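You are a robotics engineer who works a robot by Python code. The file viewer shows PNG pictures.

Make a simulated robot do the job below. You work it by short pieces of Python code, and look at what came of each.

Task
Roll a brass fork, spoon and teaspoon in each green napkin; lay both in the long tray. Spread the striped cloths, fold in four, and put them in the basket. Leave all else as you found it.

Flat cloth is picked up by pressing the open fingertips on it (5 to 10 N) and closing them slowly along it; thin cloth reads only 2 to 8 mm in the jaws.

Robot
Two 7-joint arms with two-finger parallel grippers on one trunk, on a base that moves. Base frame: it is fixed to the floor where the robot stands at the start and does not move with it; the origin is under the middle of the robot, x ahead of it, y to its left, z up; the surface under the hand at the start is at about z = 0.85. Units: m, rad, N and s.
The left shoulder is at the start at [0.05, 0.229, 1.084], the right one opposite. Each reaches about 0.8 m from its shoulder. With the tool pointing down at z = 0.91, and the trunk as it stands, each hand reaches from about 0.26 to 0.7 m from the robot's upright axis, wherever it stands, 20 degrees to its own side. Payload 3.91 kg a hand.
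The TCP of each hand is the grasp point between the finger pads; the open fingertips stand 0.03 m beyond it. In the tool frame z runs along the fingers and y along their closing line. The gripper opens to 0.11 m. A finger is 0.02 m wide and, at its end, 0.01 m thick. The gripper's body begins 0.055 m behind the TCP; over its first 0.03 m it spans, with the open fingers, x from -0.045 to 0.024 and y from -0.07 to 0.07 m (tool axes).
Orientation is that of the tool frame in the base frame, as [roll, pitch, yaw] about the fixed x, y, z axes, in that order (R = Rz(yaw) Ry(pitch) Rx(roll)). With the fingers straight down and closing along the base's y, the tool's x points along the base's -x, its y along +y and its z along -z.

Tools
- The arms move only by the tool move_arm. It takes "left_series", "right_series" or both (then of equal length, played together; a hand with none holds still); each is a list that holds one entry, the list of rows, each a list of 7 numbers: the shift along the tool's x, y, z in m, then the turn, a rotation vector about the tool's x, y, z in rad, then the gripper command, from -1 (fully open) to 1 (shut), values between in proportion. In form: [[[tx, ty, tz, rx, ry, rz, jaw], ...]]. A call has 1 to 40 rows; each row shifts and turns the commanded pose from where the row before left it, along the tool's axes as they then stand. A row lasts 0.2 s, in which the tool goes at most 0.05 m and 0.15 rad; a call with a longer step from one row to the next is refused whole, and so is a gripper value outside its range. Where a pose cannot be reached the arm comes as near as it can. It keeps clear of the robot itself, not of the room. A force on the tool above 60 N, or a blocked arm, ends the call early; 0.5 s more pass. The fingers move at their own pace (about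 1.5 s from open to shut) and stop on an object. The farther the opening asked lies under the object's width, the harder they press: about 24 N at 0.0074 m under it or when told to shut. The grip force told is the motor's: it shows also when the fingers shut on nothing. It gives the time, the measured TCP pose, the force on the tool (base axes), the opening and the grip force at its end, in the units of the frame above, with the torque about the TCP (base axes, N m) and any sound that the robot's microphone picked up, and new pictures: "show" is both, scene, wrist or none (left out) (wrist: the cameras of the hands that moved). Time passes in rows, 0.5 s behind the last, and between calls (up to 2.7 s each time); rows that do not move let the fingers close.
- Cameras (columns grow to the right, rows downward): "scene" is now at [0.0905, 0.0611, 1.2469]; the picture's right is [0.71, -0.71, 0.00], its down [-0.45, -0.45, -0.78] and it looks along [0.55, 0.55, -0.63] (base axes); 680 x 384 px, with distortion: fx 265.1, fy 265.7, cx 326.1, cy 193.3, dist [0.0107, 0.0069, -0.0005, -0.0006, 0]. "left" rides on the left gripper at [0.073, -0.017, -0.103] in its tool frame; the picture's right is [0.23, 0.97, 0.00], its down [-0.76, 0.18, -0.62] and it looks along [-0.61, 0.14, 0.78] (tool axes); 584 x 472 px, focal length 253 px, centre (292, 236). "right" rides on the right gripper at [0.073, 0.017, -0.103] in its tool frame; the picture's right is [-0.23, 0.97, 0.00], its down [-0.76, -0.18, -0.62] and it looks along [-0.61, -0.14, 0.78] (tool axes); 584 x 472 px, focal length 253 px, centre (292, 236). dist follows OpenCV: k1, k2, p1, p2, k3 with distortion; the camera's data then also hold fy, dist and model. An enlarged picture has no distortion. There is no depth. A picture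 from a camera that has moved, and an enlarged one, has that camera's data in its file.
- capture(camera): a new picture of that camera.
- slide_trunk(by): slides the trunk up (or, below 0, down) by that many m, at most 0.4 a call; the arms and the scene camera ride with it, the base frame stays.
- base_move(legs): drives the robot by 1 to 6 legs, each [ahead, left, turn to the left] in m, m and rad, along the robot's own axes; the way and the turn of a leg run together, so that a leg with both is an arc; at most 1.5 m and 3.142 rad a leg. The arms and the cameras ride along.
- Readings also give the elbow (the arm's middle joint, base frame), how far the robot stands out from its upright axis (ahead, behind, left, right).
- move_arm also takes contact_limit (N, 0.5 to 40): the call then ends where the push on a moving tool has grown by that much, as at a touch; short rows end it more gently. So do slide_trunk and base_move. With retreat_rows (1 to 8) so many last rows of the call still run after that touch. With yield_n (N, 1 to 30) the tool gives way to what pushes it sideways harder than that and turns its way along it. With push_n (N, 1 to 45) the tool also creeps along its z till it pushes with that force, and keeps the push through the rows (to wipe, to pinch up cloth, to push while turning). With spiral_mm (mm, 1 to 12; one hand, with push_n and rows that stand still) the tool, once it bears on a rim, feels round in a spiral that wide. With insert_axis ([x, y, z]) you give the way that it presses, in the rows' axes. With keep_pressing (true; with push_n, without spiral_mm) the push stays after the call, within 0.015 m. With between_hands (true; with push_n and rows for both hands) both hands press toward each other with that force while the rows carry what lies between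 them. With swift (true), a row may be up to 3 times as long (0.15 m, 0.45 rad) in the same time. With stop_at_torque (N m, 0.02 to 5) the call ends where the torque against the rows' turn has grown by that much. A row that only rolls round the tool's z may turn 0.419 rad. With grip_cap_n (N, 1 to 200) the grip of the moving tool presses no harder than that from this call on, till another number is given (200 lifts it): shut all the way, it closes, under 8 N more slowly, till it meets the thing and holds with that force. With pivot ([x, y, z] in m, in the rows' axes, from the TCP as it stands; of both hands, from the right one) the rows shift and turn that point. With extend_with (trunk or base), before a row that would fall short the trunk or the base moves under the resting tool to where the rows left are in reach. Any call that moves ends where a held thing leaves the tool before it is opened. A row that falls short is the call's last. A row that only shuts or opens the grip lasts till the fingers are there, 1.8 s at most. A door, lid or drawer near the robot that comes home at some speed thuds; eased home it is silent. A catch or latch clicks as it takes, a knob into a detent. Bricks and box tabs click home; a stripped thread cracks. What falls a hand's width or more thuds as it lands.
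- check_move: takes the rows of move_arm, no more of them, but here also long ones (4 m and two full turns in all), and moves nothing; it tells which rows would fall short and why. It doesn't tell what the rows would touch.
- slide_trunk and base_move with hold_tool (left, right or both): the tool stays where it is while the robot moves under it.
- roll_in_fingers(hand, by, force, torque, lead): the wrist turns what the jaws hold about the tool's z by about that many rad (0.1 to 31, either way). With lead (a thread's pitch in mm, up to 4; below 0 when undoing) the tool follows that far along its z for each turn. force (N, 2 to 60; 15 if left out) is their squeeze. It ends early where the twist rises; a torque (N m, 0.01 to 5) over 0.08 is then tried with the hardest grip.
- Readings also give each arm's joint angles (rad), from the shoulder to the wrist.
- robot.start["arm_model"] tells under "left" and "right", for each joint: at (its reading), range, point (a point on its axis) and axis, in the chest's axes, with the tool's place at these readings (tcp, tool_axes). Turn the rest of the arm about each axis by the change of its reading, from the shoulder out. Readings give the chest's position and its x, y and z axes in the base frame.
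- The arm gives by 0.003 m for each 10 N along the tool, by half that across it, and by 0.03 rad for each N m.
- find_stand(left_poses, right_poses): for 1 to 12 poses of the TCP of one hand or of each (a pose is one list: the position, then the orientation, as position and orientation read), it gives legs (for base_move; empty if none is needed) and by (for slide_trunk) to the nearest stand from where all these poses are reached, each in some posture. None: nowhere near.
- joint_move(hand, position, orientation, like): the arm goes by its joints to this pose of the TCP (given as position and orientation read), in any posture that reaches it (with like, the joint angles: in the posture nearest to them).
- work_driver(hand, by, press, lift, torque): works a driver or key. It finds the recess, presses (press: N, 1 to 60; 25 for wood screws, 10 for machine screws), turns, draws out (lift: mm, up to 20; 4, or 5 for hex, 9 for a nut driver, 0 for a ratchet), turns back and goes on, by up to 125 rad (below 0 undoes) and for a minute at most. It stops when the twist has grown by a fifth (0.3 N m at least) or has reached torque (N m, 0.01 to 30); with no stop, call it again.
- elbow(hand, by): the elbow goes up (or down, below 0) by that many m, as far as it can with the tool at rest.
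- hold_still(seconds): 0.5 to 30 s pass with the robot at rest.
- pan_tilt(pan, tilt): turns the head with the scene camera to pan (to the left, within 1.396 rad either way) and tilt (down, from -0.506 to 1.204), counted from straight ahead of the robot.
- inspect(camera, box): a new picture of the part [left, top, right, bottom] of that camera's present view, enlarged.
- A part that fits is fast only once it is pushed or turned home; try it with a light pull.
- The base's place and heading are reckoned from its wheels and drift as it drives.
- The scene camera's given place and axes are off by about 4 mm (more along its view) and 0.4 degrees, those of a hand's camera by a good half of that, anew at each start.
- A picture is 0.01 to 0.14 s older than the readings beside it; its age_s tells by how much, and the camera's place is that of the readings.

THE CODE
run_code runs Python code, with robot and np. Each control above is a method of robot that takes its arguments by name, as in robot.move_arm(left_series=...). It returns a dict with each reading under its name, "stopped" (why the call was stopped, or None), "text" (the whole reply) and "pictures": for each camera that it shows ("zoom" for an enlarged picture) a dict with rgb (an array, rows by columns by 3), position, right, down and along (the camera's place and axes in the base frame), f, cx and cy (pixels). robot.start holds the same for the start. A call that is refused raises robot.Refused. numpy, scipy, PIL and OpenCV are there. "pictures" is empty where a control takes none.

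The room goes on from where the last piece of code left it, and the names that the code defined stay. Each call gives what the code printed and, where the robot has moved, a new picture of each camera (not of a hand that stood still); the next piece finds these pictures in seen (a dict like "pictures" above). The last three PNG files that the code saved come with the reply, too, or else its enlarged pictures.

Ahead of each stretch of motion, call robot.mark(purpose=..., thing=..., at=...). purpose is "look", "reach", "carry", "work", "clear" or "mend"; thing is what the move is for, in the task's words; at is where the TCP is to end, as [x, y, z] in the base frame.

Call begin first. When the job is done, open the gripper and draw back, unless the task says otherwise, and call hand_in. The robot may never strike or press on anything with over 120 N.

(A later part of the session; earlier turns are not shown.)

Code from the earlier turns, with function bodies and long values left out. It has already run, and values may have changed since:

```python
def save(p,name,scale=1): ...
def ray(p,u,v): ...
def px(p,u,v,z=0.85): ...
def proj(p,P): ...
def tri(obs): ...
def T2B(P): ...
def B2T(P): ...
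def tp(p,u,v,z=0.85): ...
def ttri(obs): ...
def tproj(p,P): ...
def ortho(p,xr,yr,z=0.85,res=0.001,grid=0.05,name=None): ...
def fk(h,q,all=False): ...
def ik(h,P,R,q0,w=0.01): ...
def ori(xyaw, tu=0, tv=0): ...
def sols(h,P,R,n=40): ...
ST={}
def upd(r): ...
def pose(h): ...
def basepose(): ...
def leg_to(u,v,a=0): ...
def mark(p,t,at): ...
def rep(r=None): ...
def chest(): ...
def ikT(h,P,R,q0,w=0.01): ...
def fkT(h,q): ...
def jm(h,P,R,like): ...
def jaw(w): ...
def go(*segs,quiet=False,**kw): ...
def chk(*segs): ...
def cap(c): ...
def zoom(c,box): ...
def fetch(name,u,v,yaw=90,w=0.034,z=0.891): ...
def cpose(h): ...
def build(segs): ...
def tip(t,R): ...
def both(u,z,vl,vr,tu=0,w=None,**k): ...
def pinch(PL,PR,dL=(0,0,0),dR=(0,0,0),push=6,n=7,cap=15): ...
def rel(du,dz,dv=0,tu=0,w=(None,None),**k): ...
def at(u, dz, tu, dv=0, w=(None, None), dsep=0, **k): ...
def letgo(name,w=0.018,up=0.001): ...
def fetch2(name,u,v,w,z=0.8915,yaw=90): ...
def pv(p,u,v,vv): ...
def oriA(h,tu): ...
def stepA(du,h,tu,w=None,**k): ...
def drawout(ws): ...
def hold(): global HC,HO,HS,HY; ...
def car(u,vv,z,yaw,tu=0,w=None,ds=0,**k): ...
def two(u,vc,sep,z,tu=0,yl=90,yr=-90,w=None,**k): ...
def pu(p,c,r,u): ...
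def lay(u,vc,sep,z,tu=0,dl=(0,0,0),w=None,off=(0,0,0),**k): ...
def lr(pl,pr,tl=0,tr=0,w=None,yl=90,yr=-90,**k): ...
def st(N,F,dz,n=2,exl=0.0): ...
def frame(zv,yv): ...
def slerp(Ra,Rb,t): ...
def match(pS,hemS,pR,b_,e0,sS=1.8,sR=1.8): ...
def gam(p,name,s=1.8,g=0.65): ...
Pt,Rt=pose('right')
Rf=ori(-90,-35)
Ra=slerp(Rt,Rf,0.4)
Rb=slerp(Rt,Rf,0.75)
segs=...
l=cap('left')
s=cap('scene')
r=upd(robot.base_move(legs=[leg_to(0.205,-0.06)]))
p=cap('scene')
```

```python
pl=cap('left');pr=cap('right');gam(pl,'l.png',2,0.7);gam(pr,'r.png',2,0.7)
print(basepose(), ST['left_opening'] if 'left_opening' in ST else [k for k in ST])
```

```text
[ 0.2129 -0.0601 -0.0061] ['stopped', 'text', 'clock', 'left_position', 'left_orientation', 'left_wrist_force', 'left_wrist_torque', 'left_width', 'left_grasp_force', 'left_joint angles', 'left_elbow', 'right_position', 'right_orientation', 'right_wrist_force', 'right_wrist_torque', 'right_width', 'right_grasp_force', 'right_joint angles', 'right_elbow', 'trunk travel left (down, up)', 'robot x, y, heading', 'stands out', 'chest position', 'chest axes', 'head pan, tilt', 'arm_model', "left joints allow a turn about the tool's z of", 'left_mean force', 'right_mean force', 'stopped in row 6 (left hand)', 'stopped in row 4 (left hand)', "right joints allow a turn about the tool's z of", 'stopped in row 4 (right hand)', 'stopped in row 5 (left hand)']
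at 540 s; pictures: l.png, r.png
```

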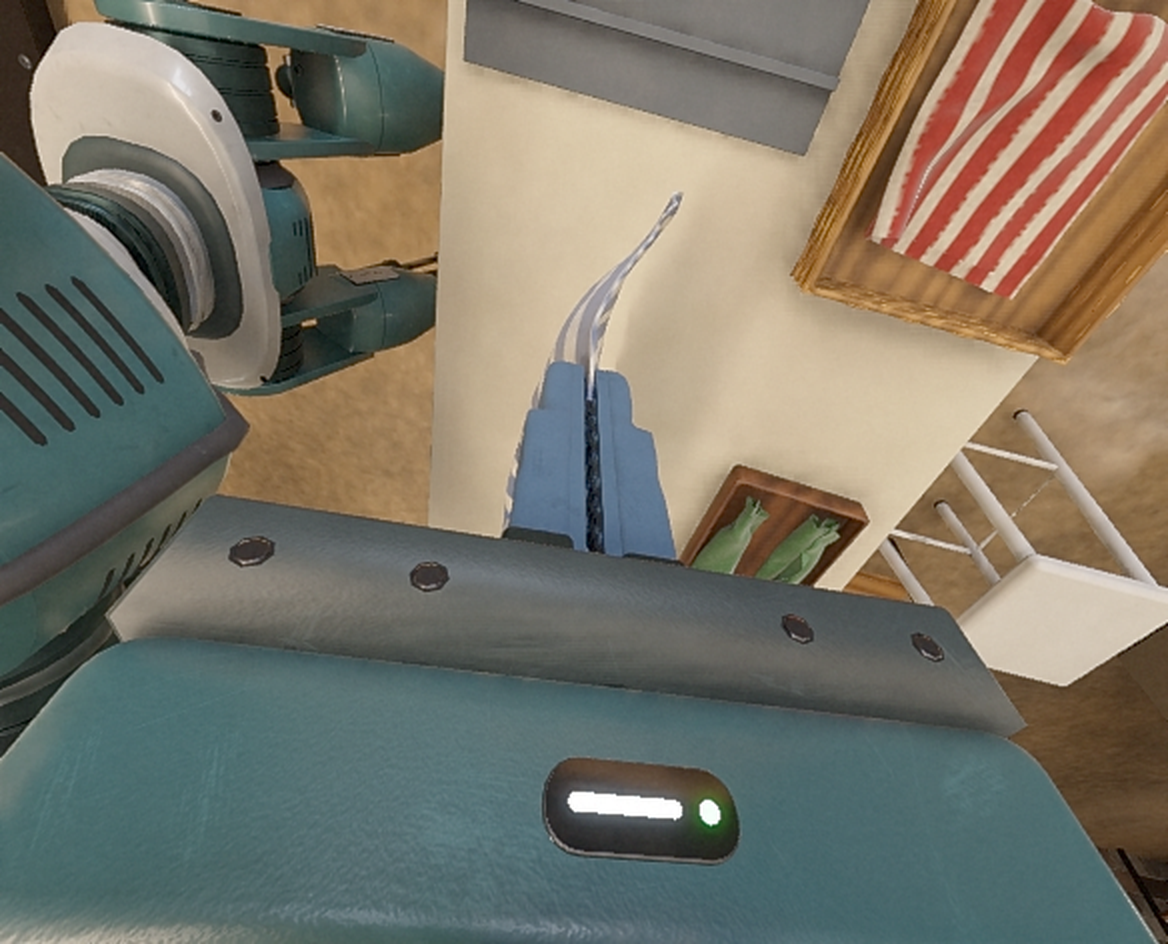

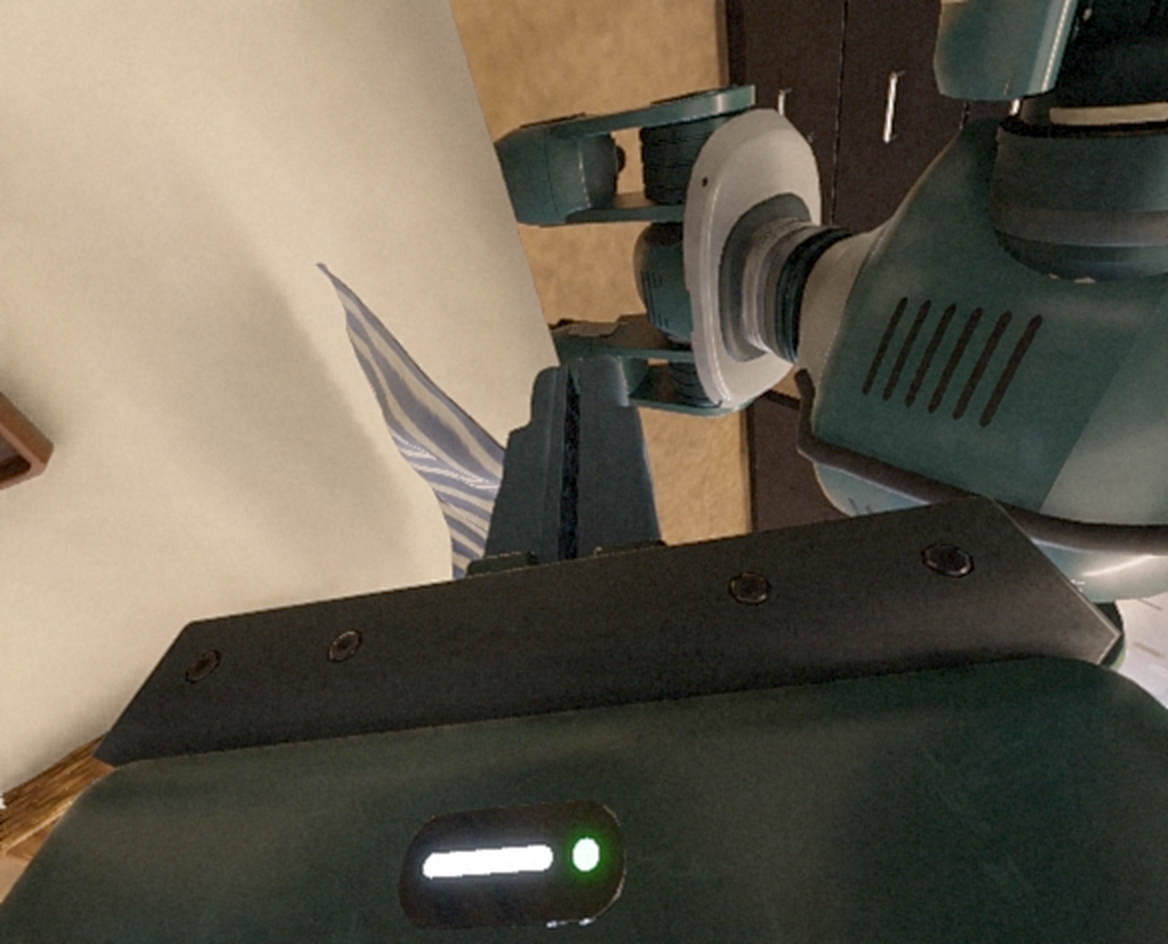

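```python
vl=-0.010
path=[lr((0.700,vl,1.200),(0.675,vl-0.290,1.153),-8,-35,n=6),
      lr((0.708,vl,1.150),(0.682,vl-0.292,1.103),-8,-35,n=3),
      lr((0.690,vl,1.128),(0.664,vl-0.293,1.084),-8,-35,n=2),
      lr((0.650,vl,1.098),(0.624,vl-0.294,1.058),-10,-35,n=2),
      lr((0.595,vl,1.047),(0.570,vl-0.295,1.012),-12,-36,n=3),
      lr((0.528,vl,0.977),(0.503,vl-0.296,0.950),-16,-38,n=4),
      lr((0.468,vl,0.912),(0.446,vl-0.297,0.898),-22,-40,n=4),
      lr((0.428,vl,0.870),(0.410,vl-0.298,0.872),-26,-42,n=3)]
r=chk(*path)
```

```text
27 every row is in reach
at 540 s; pictures: scene
```

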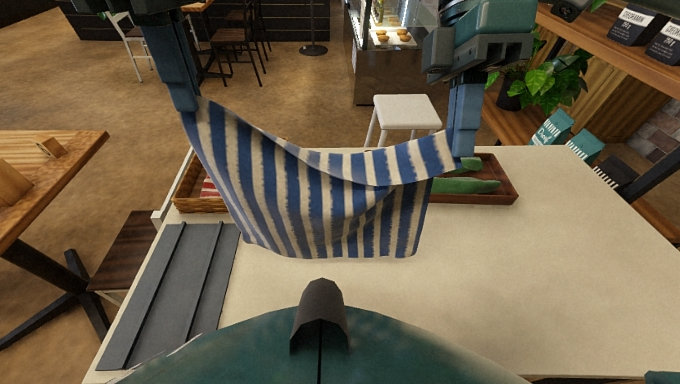

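```python
for t in (-20,-15,-10,-5,0):
    pth=path[:4]+[lr((0.595,vl,1.047),(0.570,vl-0.295,1.012),max(t,-8),-36,n=3),
      lr((0.528,vl,0.977),(0.503,vl-0.296,0.950),max(t,-10),-38,n=4),
      lr((0.468,vl,0.912),(0.446,vl-0.297,0.898),max(t,-14),-40,n=4),
      lr((0.428,vl,0.870),(0.410,vl-0.298,0.872),t,-42,n=3),
      lr((0.400,vl+0.01,0.872),(0.410,vl-0.33,0.872),t,-42,n=3)]
    print(t);r=chk(*pth)
```

```text
-20
30 every row is in reach
-15
30 every row is in reach
-10
30 every row is in reach
-5
30 every row is in reach
0
30 every row is in reach
at 540 s; pictures: scene
```

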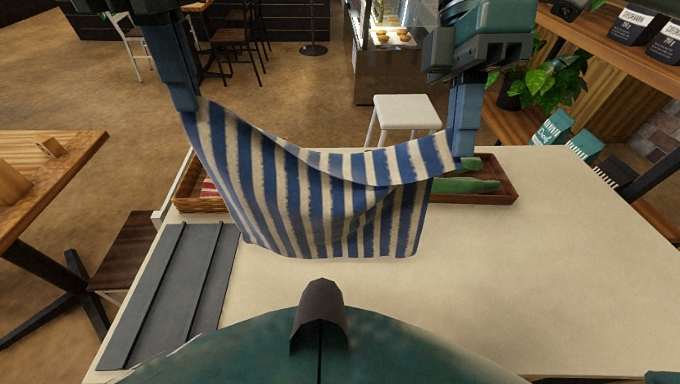

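```python
mark('work','blue striped cloth (spread it on the table)',(0.43,vl,0.90))
r=go(*path[:2])
p=cap('scene');save(p,'s.png',2)
gam(cap('left'),'l.png',1.5,0.8);gam(cap('right'),'r.png',1.5,0.8)
```

```text
left [ 0.7117 -0.0098  1.1802] xyaw 90 z [-0.14 -0.   -0.99] w 0.0019 g 11.5 F [-0.3  0.3 -0.4] q [ 1.94  0.23 -1.69  1.17  2.03 -1.76 -0.61]
right [ 0.7049 -0.3019  1.1318] xyaw -90 z [-0.57  0.   -0.82] w 0.0019 g 23.6 F [ 0.1  0.1 -0.4] q [ 1.97  0.4  -2.23  0.95  2.4  -1.98 -1.17]
  > left joints allow a turn about the tool's z of: [2.443, -4.014]
  > right joints allow a turn about the tool's z of: [4.189, -1.745]
at 543 s; pictures: scene, right, left, s.png, l.png, r.png
```

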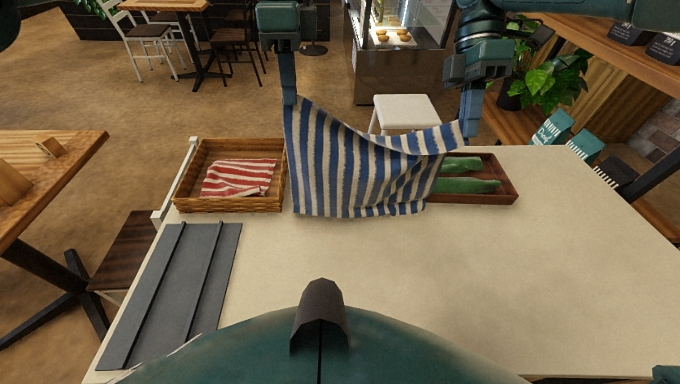

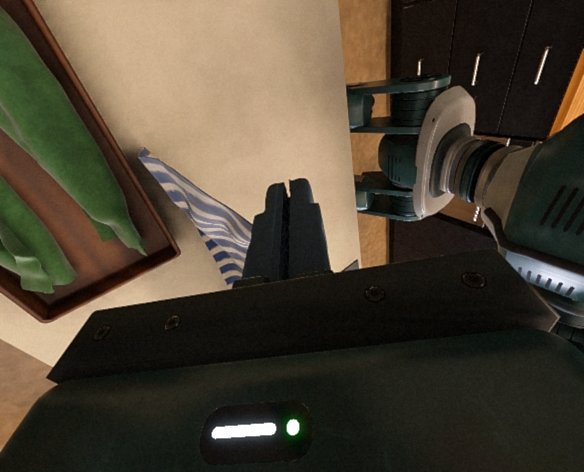

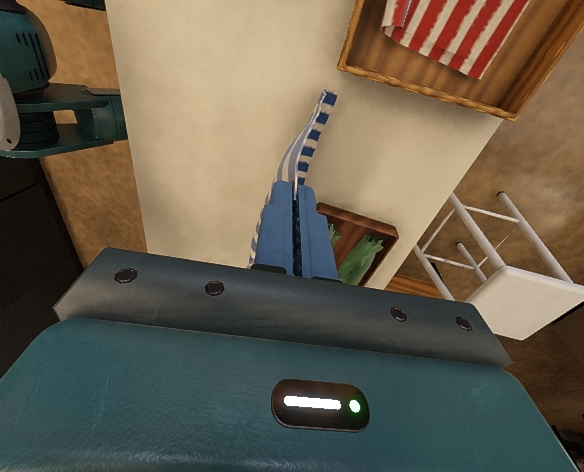

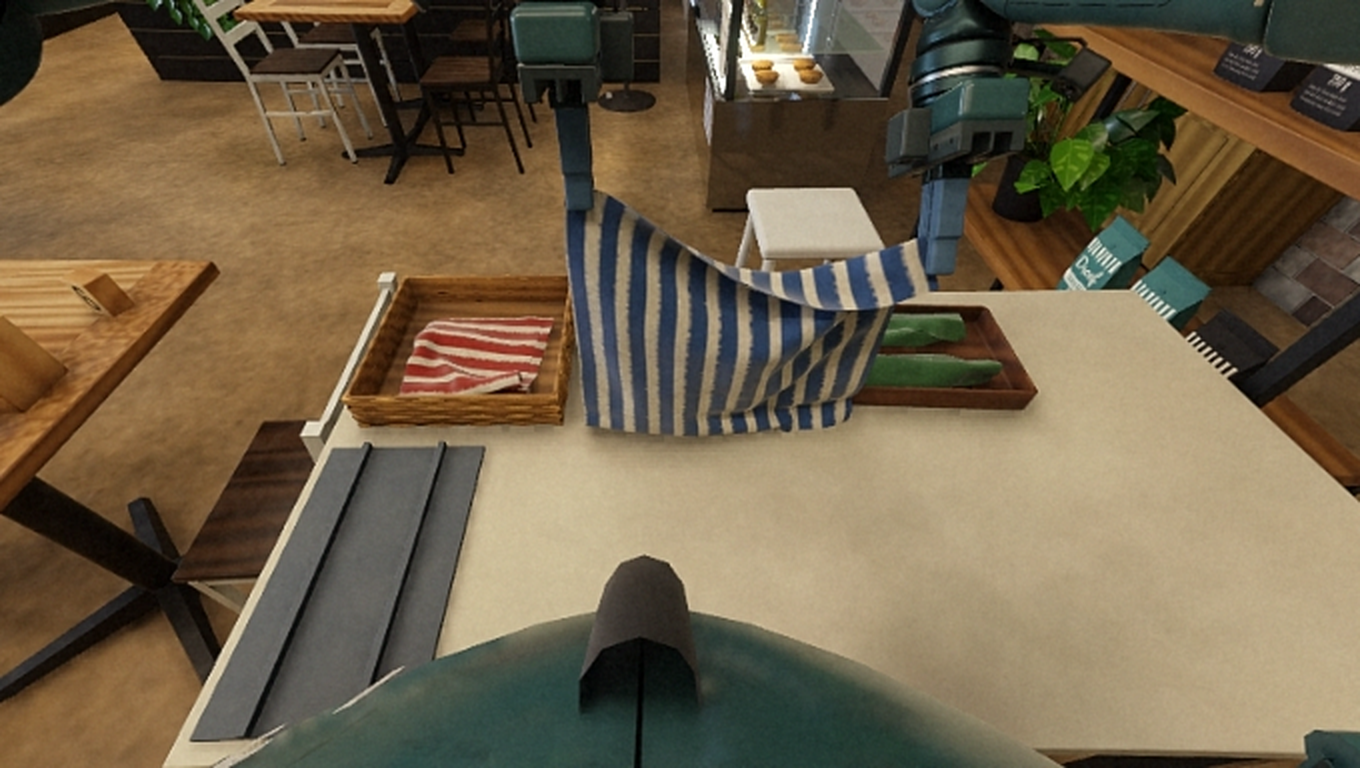

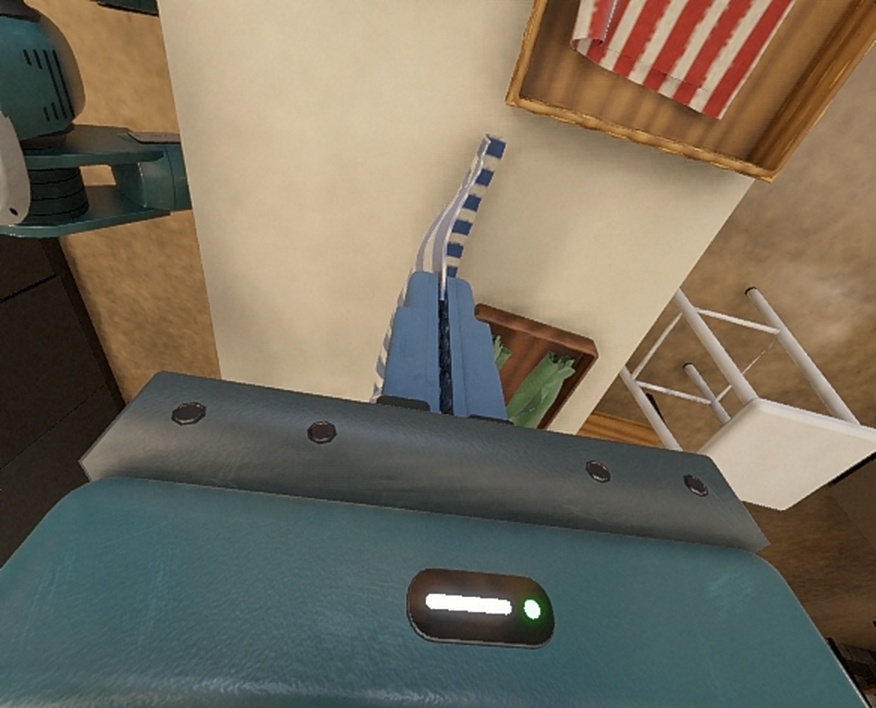

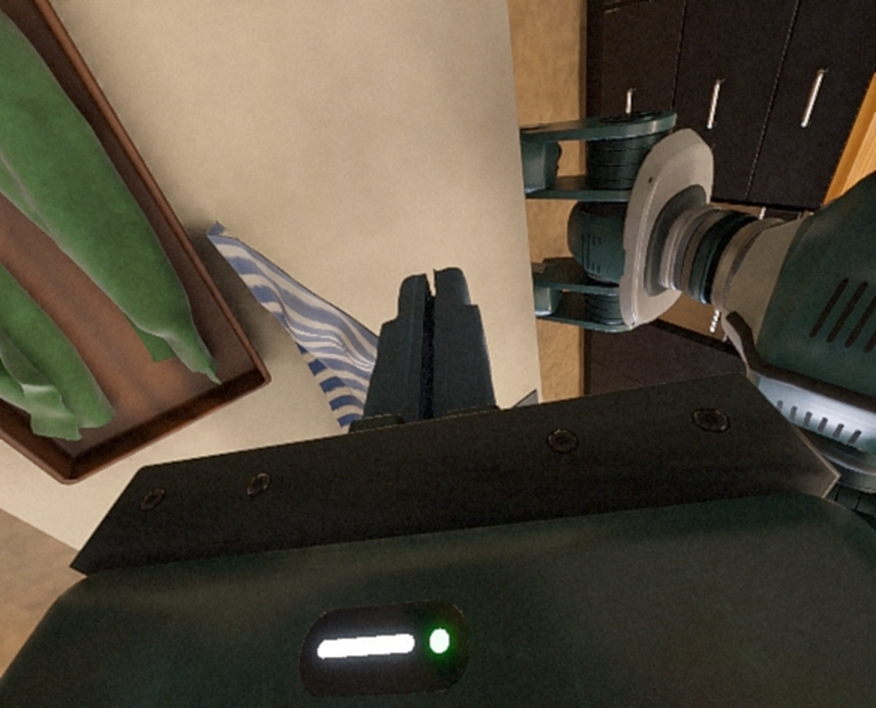

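```python
z=zoom('scene',[280,165,450,240]);save(z,'z.png',1.5)
z2=zoom('right',[120,130,270,300]);gam(z2,'z2.png',1.5,0.8)
p=cap('scene')
for c,r_ in [(293,213),(345,217),(392,216),(424,211)]: print(tp(p,c,r_))
```

```text
[0.7225 0.0185 0.85  ]
[ 0.7091 -0.1098  0.85  ]
[ 0.7112 -0.2255  0.85  ]
[ 0.7261 -0.3079  0.85  ]
at 543 s; pictures: z.png, z2.png
```

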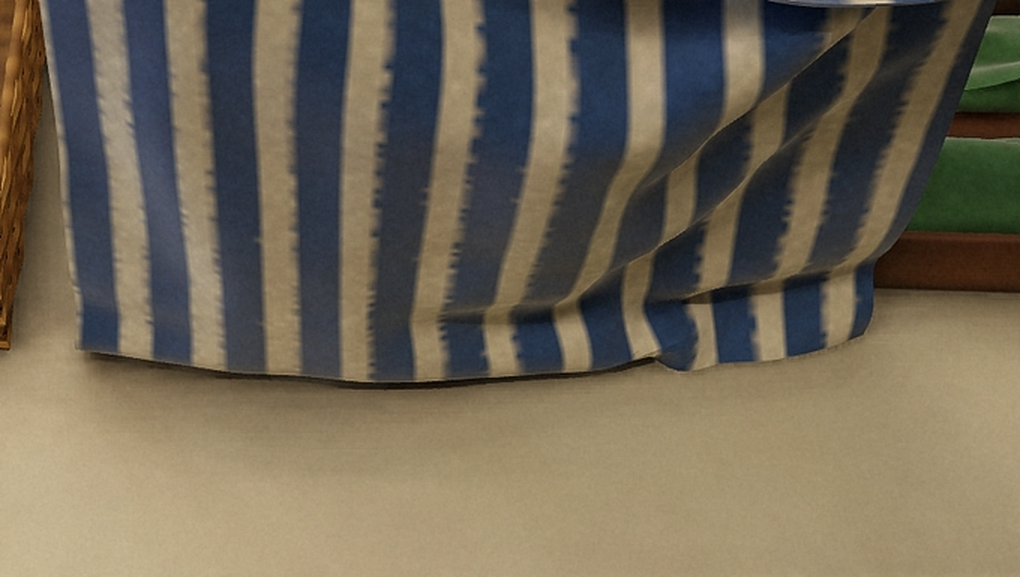

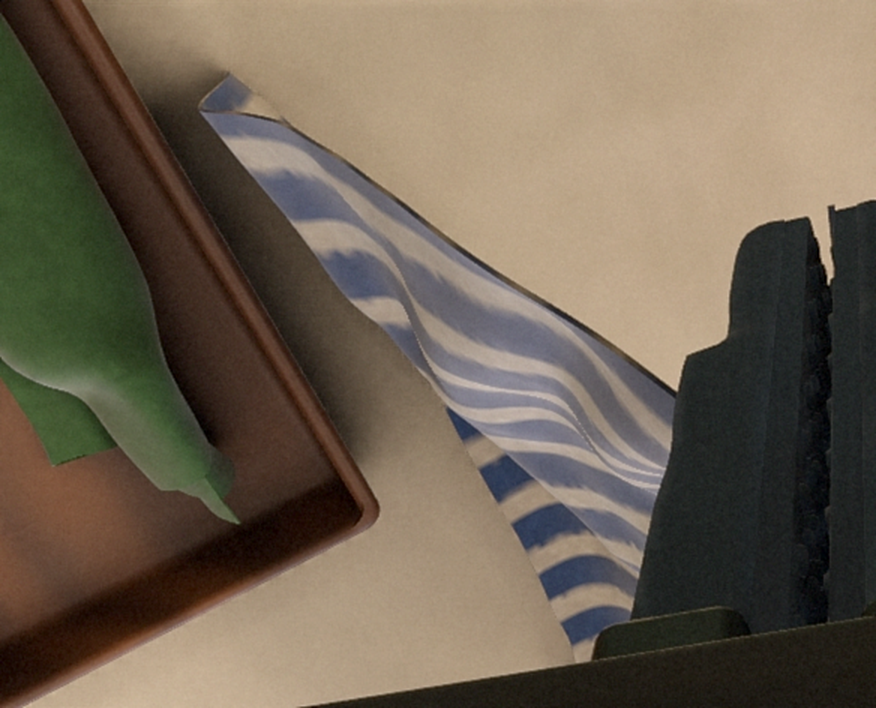

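```python
seg=[lr((0.700,vl,1.154),(0.672,vl-0.292,1.122),-8,-35,n=2),
     lr((0.680,vl,1.140),(0.650,vl-0.293,1.104),-8,-35,n=2),
     lr((0.650,vl,1.108),(0.622,vl-0.294,1.068),-8,-35,n=2)]
r=go(*seg)
z=zoom('scene',[270,150,470,262]);save(z,'z.png',1.5)
gam(cap('left'),'l.png',1.5,0.8);gam(cap('right'),'r.png',1.5,0.8)
```

```text
left [ 0.6548 -0.0095  1.1377] xyaw 90 z [-0.14 -0.   -0.99] w 0.0019 g 11.7 F [ 0.  -0.2 -0.1] q [ 1.9   0.36 -1.69  1.53  2.   -1.64 -0.41]
right [ 0.6452 -0.3038  1.0962] xyaw -90 z [-0.57 -0.   -0.82] w 0.0019 g 24.2 F [ 0.2 -0.2 -0.3] q [ 2.03  0.58 -2.25  1.37  2.37 -1.8  -1.  ]
  > left joints allow a turn about the tool's z of: [2.618, -3.84]
  > right joints allow a turn about the tool's z of: [4.014, -2.094]
at 546 s; pictures: scene, right, left, z.png, l.png, r.png
```

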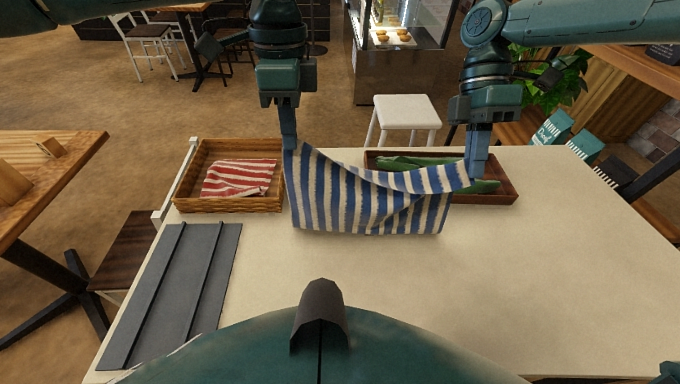

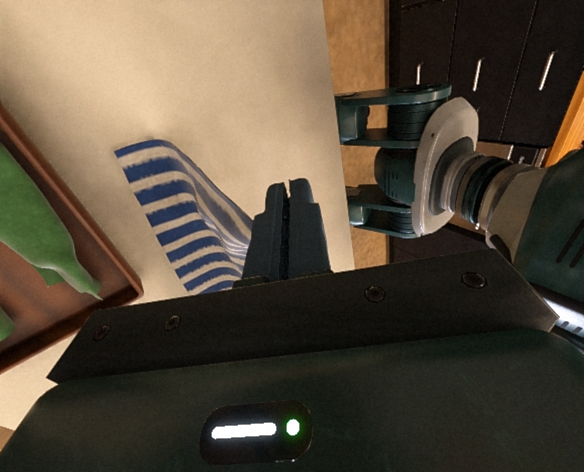

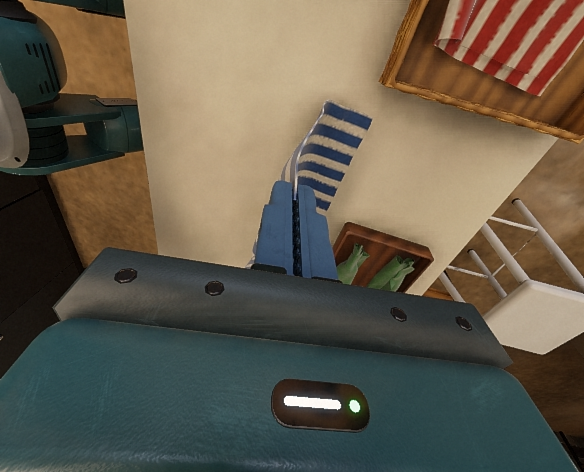

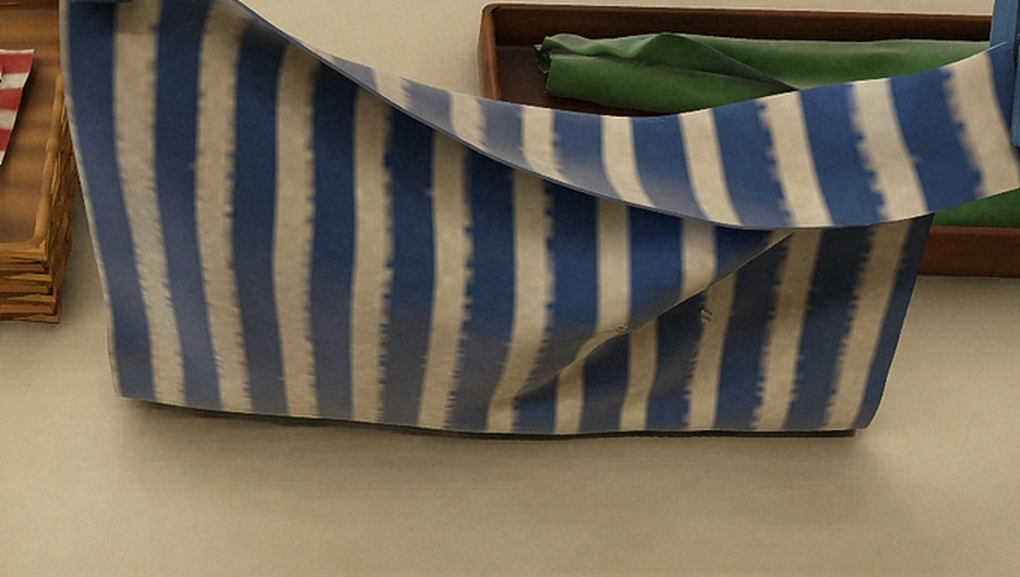

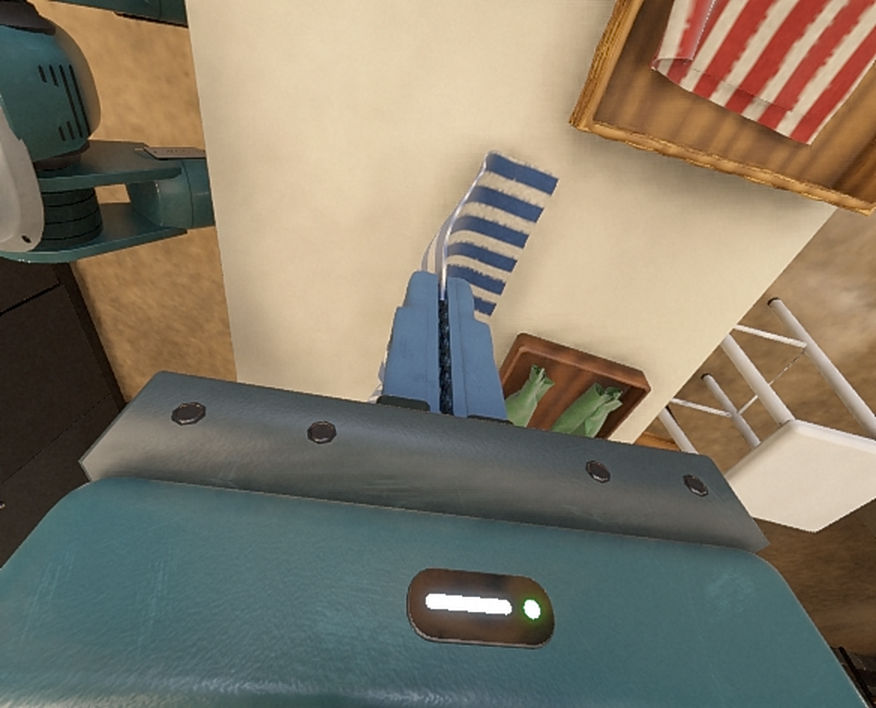

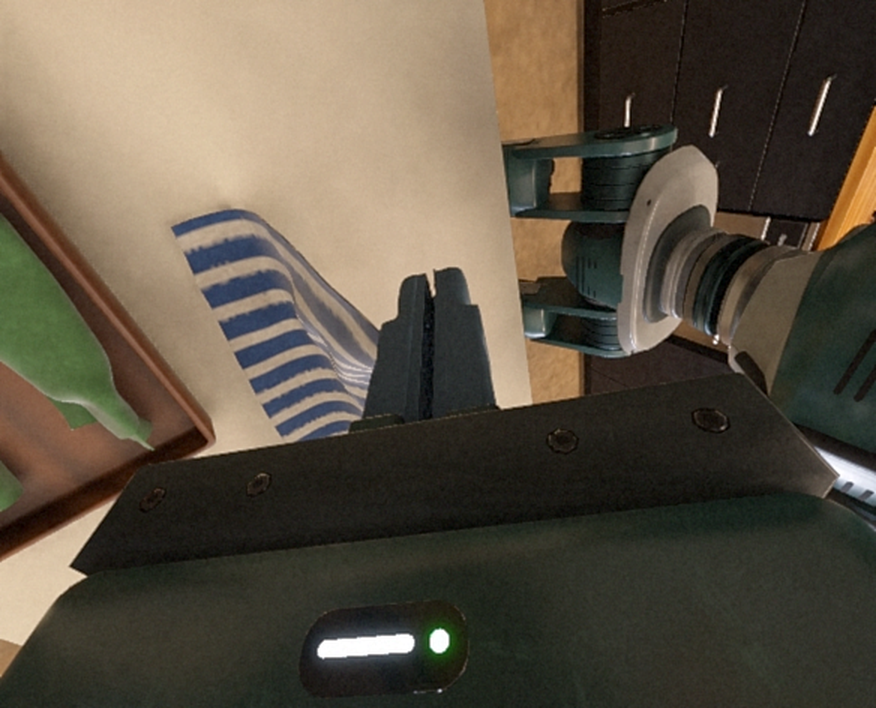

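```python
pl=cap('left');pr=cap('right')
print(tp(pl,372,120,0.852),tp(pl,327,101,0.852),tp(pl,327,210,0.852))
print(tp(pr,115,152,0.852),tp(pr,160,139,0.852),tp(pr,188,291,0.852))
p=cap('scene');print(tp(p,100,384),tp(p,600,380),tp(p,520,376))
```

```text
[ 0.7288 -0.0022  0.852 ] [0.6614 0.0049 0.852 ] [ 0.7142 -0.1588  0.852 ]
[ 0.7057 -0.3239  0.852 ] [ 0.6581 -0.3199  0.852 ] [ 0.7308 -0.1105  0.852 ]
[0.3841 0.2979 0.85  ] [ 0.3844 -0.4981  0.85  ] [ 0.3876 -0.3755  0.85  ]
at 546 s; pictures: none, as the robot has not moved
```

```python
seg=[lr((0.600,-0.007,1.050),(0.574,-0.301,1.012),-8,-36,n=3),
     lr((0.535,-0.003,0.980),(0.508,-0.299,0.948),-6,-38,n=4),
     lr((0.475,0.001,0.913),(0.448,-0.296,0.896),-3,-40,n=4),
     lr((0.434,0.003,0.864),(0.409,-0.294,0.869),0,-42,n=3)]
r=chk(*seg)
if 'every row' in r['text']:
    r=go(*seg)
    p=cap('scene');save(p,'s.png',2)
    gam(cap('left'),'l.png',1.5,0.8);gam(cap('right'),'r.png',1.5,0.8)
```

```text
14 every row is in reach
left [0.4342 0.0048 0.8948] xyaw 90 z [-0.  0. -1.] w 0.0019 g 11.5 F [-0.2  0.1  0. ] q [ 1.54  0.33 -2.13  2.34  1.14 -1.19  0.54]
right [ 0.4358 -0.294   0.8947] xyaw -90 z [-0.67 -0.   -0.74] w 0.0019 g 24.4 F [ 0.1 -0.4 -0.4] q [ 1.53  0.9  -2.18  2.02  1.92 -1.37 -0.62]
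  > left joints allow a turn about the tool's z of: [4.014, -2.967]
  > right joints allow a turn about the tool's z of: [3.665, -2.443]
at 550 s; pictures: scene, right, left, s.png, l.png, r.png
```

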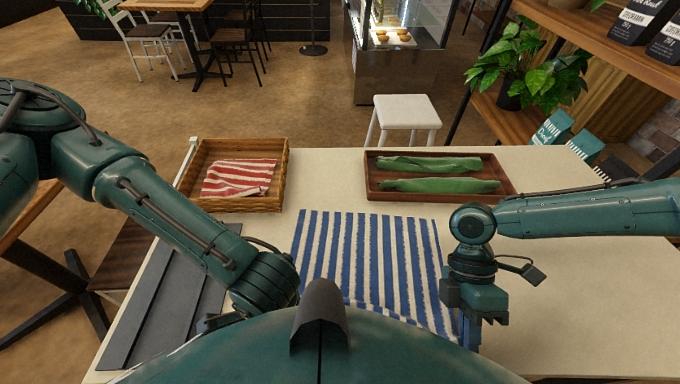

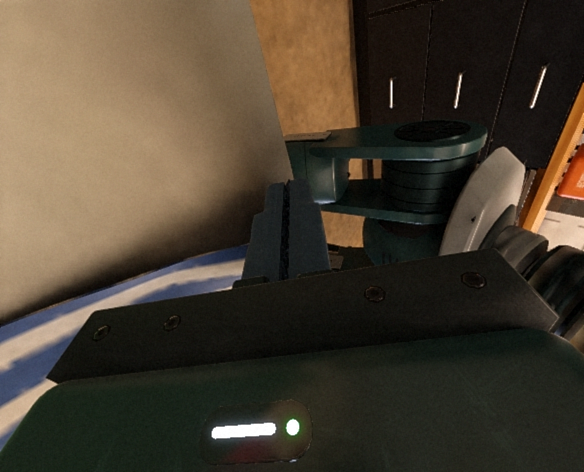

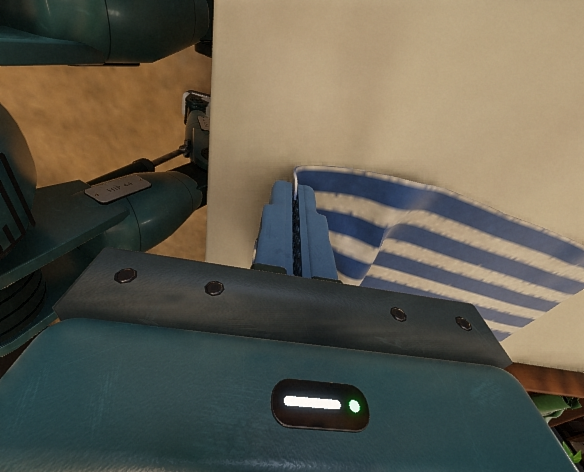

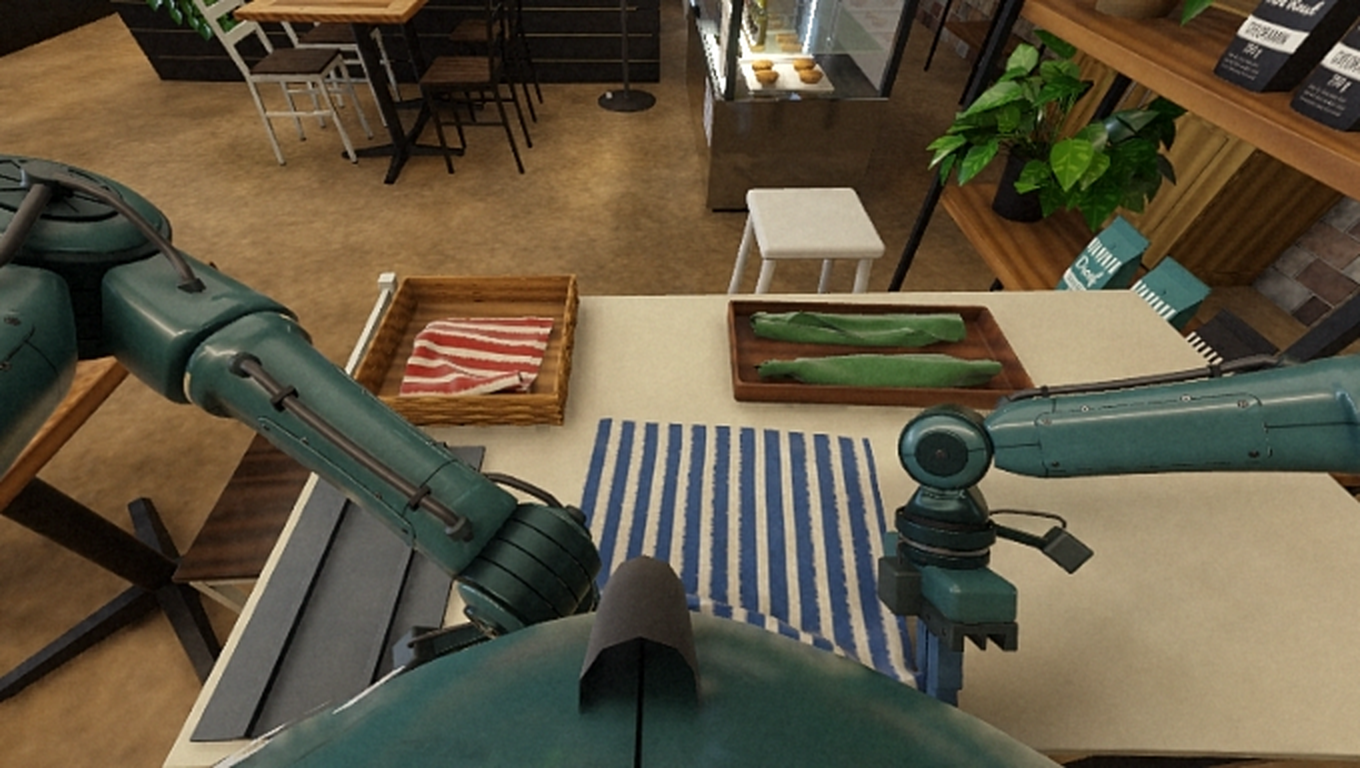

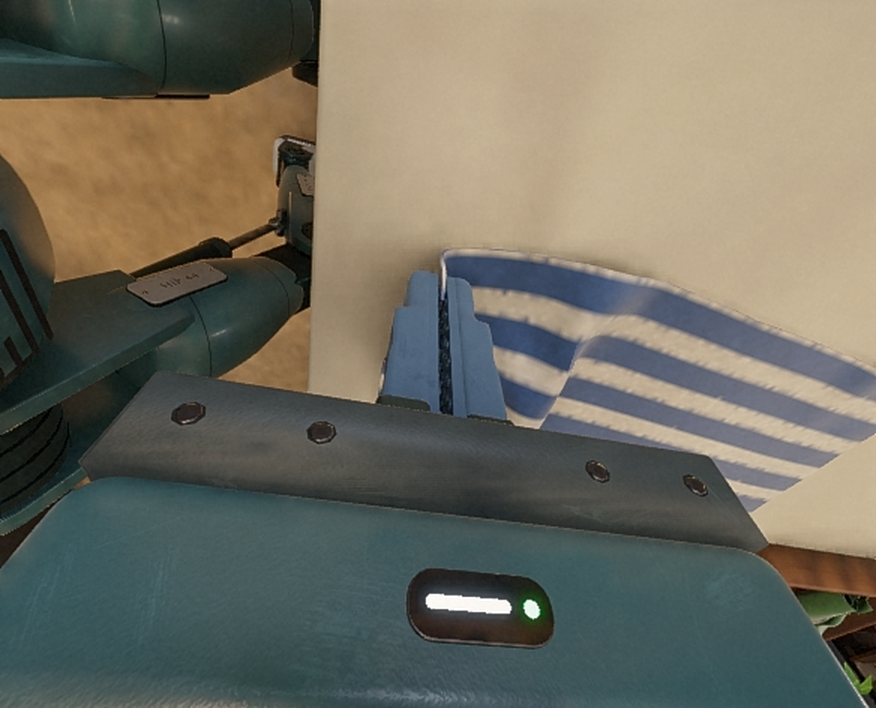

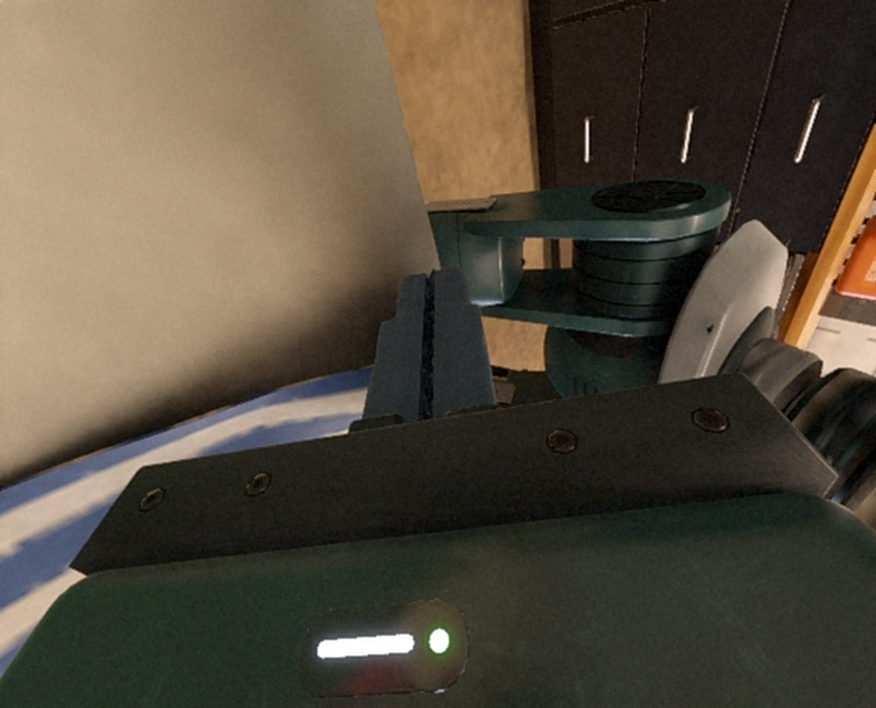

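```python
z=zoom('scene',[320,260,480,360]);save(z,'z.png',1.5)
z2=zoom('left',[250,130,480,320]);gam(z2,'z2.png',1.5,0.9)
p=cap('scene');ortho(p,(0.36,0.78),(-0.38,0.08),z=0.852,res=0.0005,name='o.png')
```

```text
at 550 s; pictures: z.png, z2.png, o.png
```

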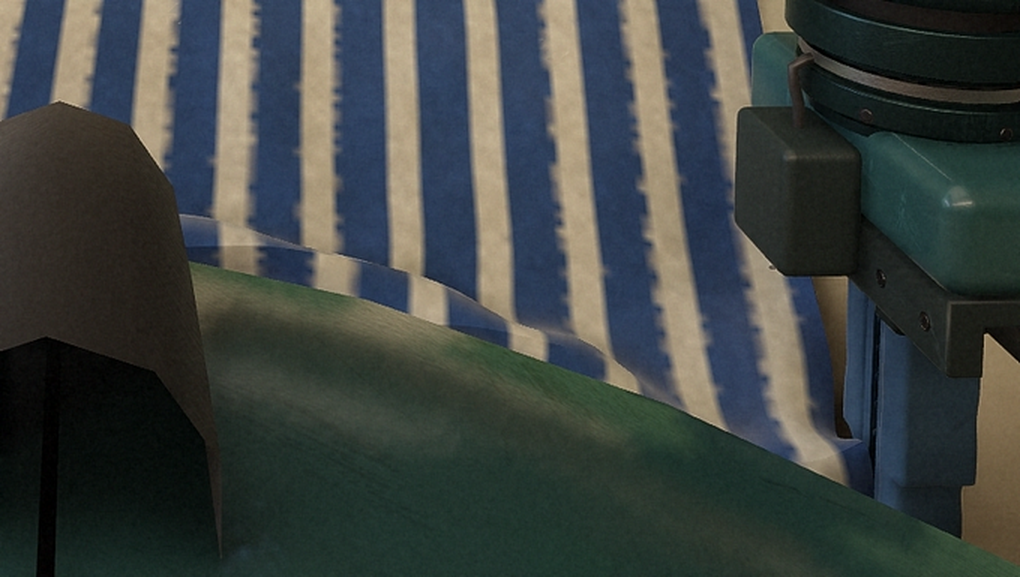

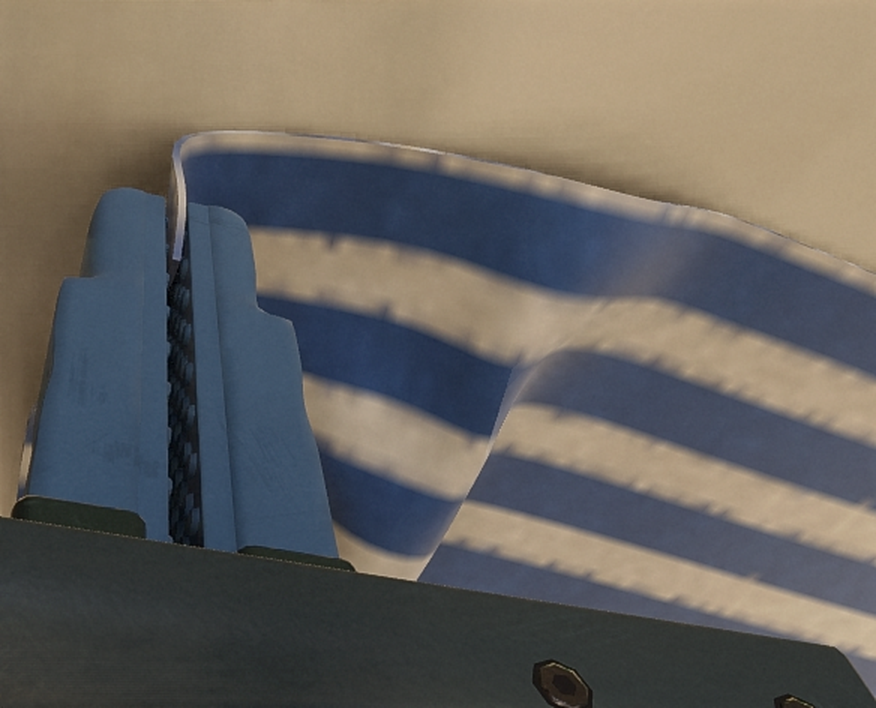

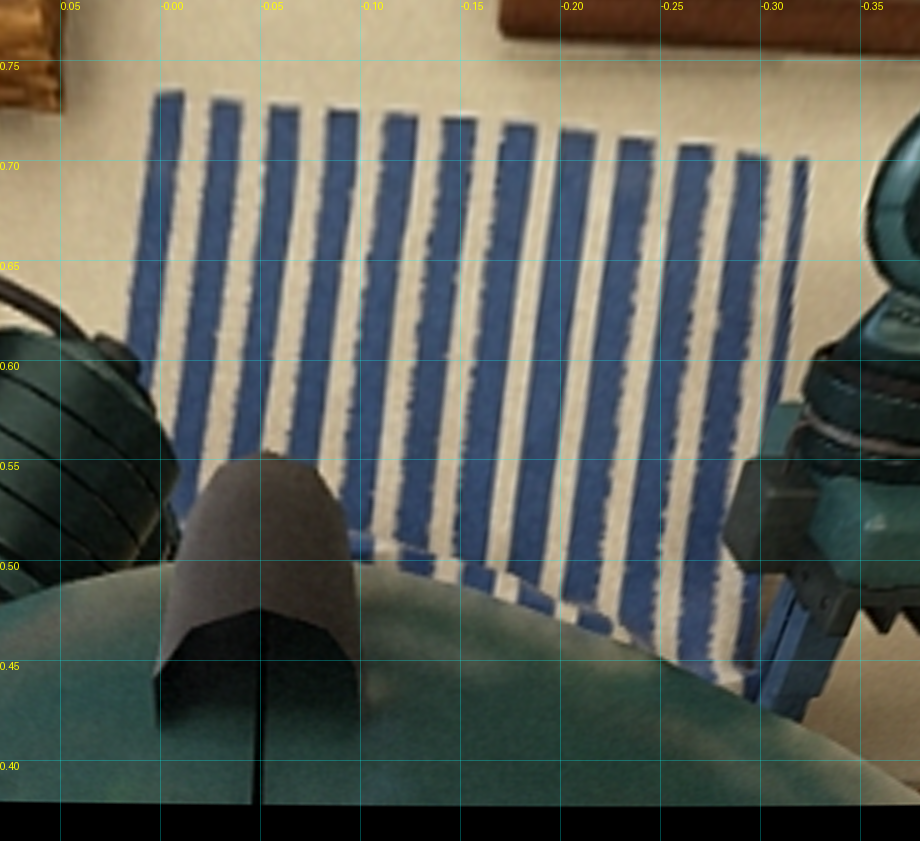

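```python
r=go(lr((0.420,0.018,0.866),(0.405,-0.293,0.869),0,-42,n=4))
p=cap('scene');ortho(p,(0.36,0.78),(-0.38,0.08),z=0.852,res=0.0005,name='o.png')
z2=zoom('left',[220,130,480,320]);gam(z2,'z2.png',1.5,0.9)
```

```text
left [0.4205 0.0178 0.8958] xyaw 90 z [-0.  0. -1.] w 0.0019 g 11.3 F [-0.2 -0.3 -0.1] q [ 1.54  0.35 -2.15  2.4   1.09 -1.21  0.58]
right [ 0.4316 -0.2925  0.8959] xyaw -90 z [-0.67  0.   -0.74] w 0.0019 g 24.0 F [ 0.2 -0.1 -0.8] q [ 1.49  0.92 -2.13  2.04  1.9  -1.39 -0.6 ]
  > left joints allow a turn about the tool's z of: [4.014, -2.967]
  > right joints allow a turn about the tool's z of: [3.665, -2.443]
at 551 s; pictures: scene, right, left, o.png, z2.png
```

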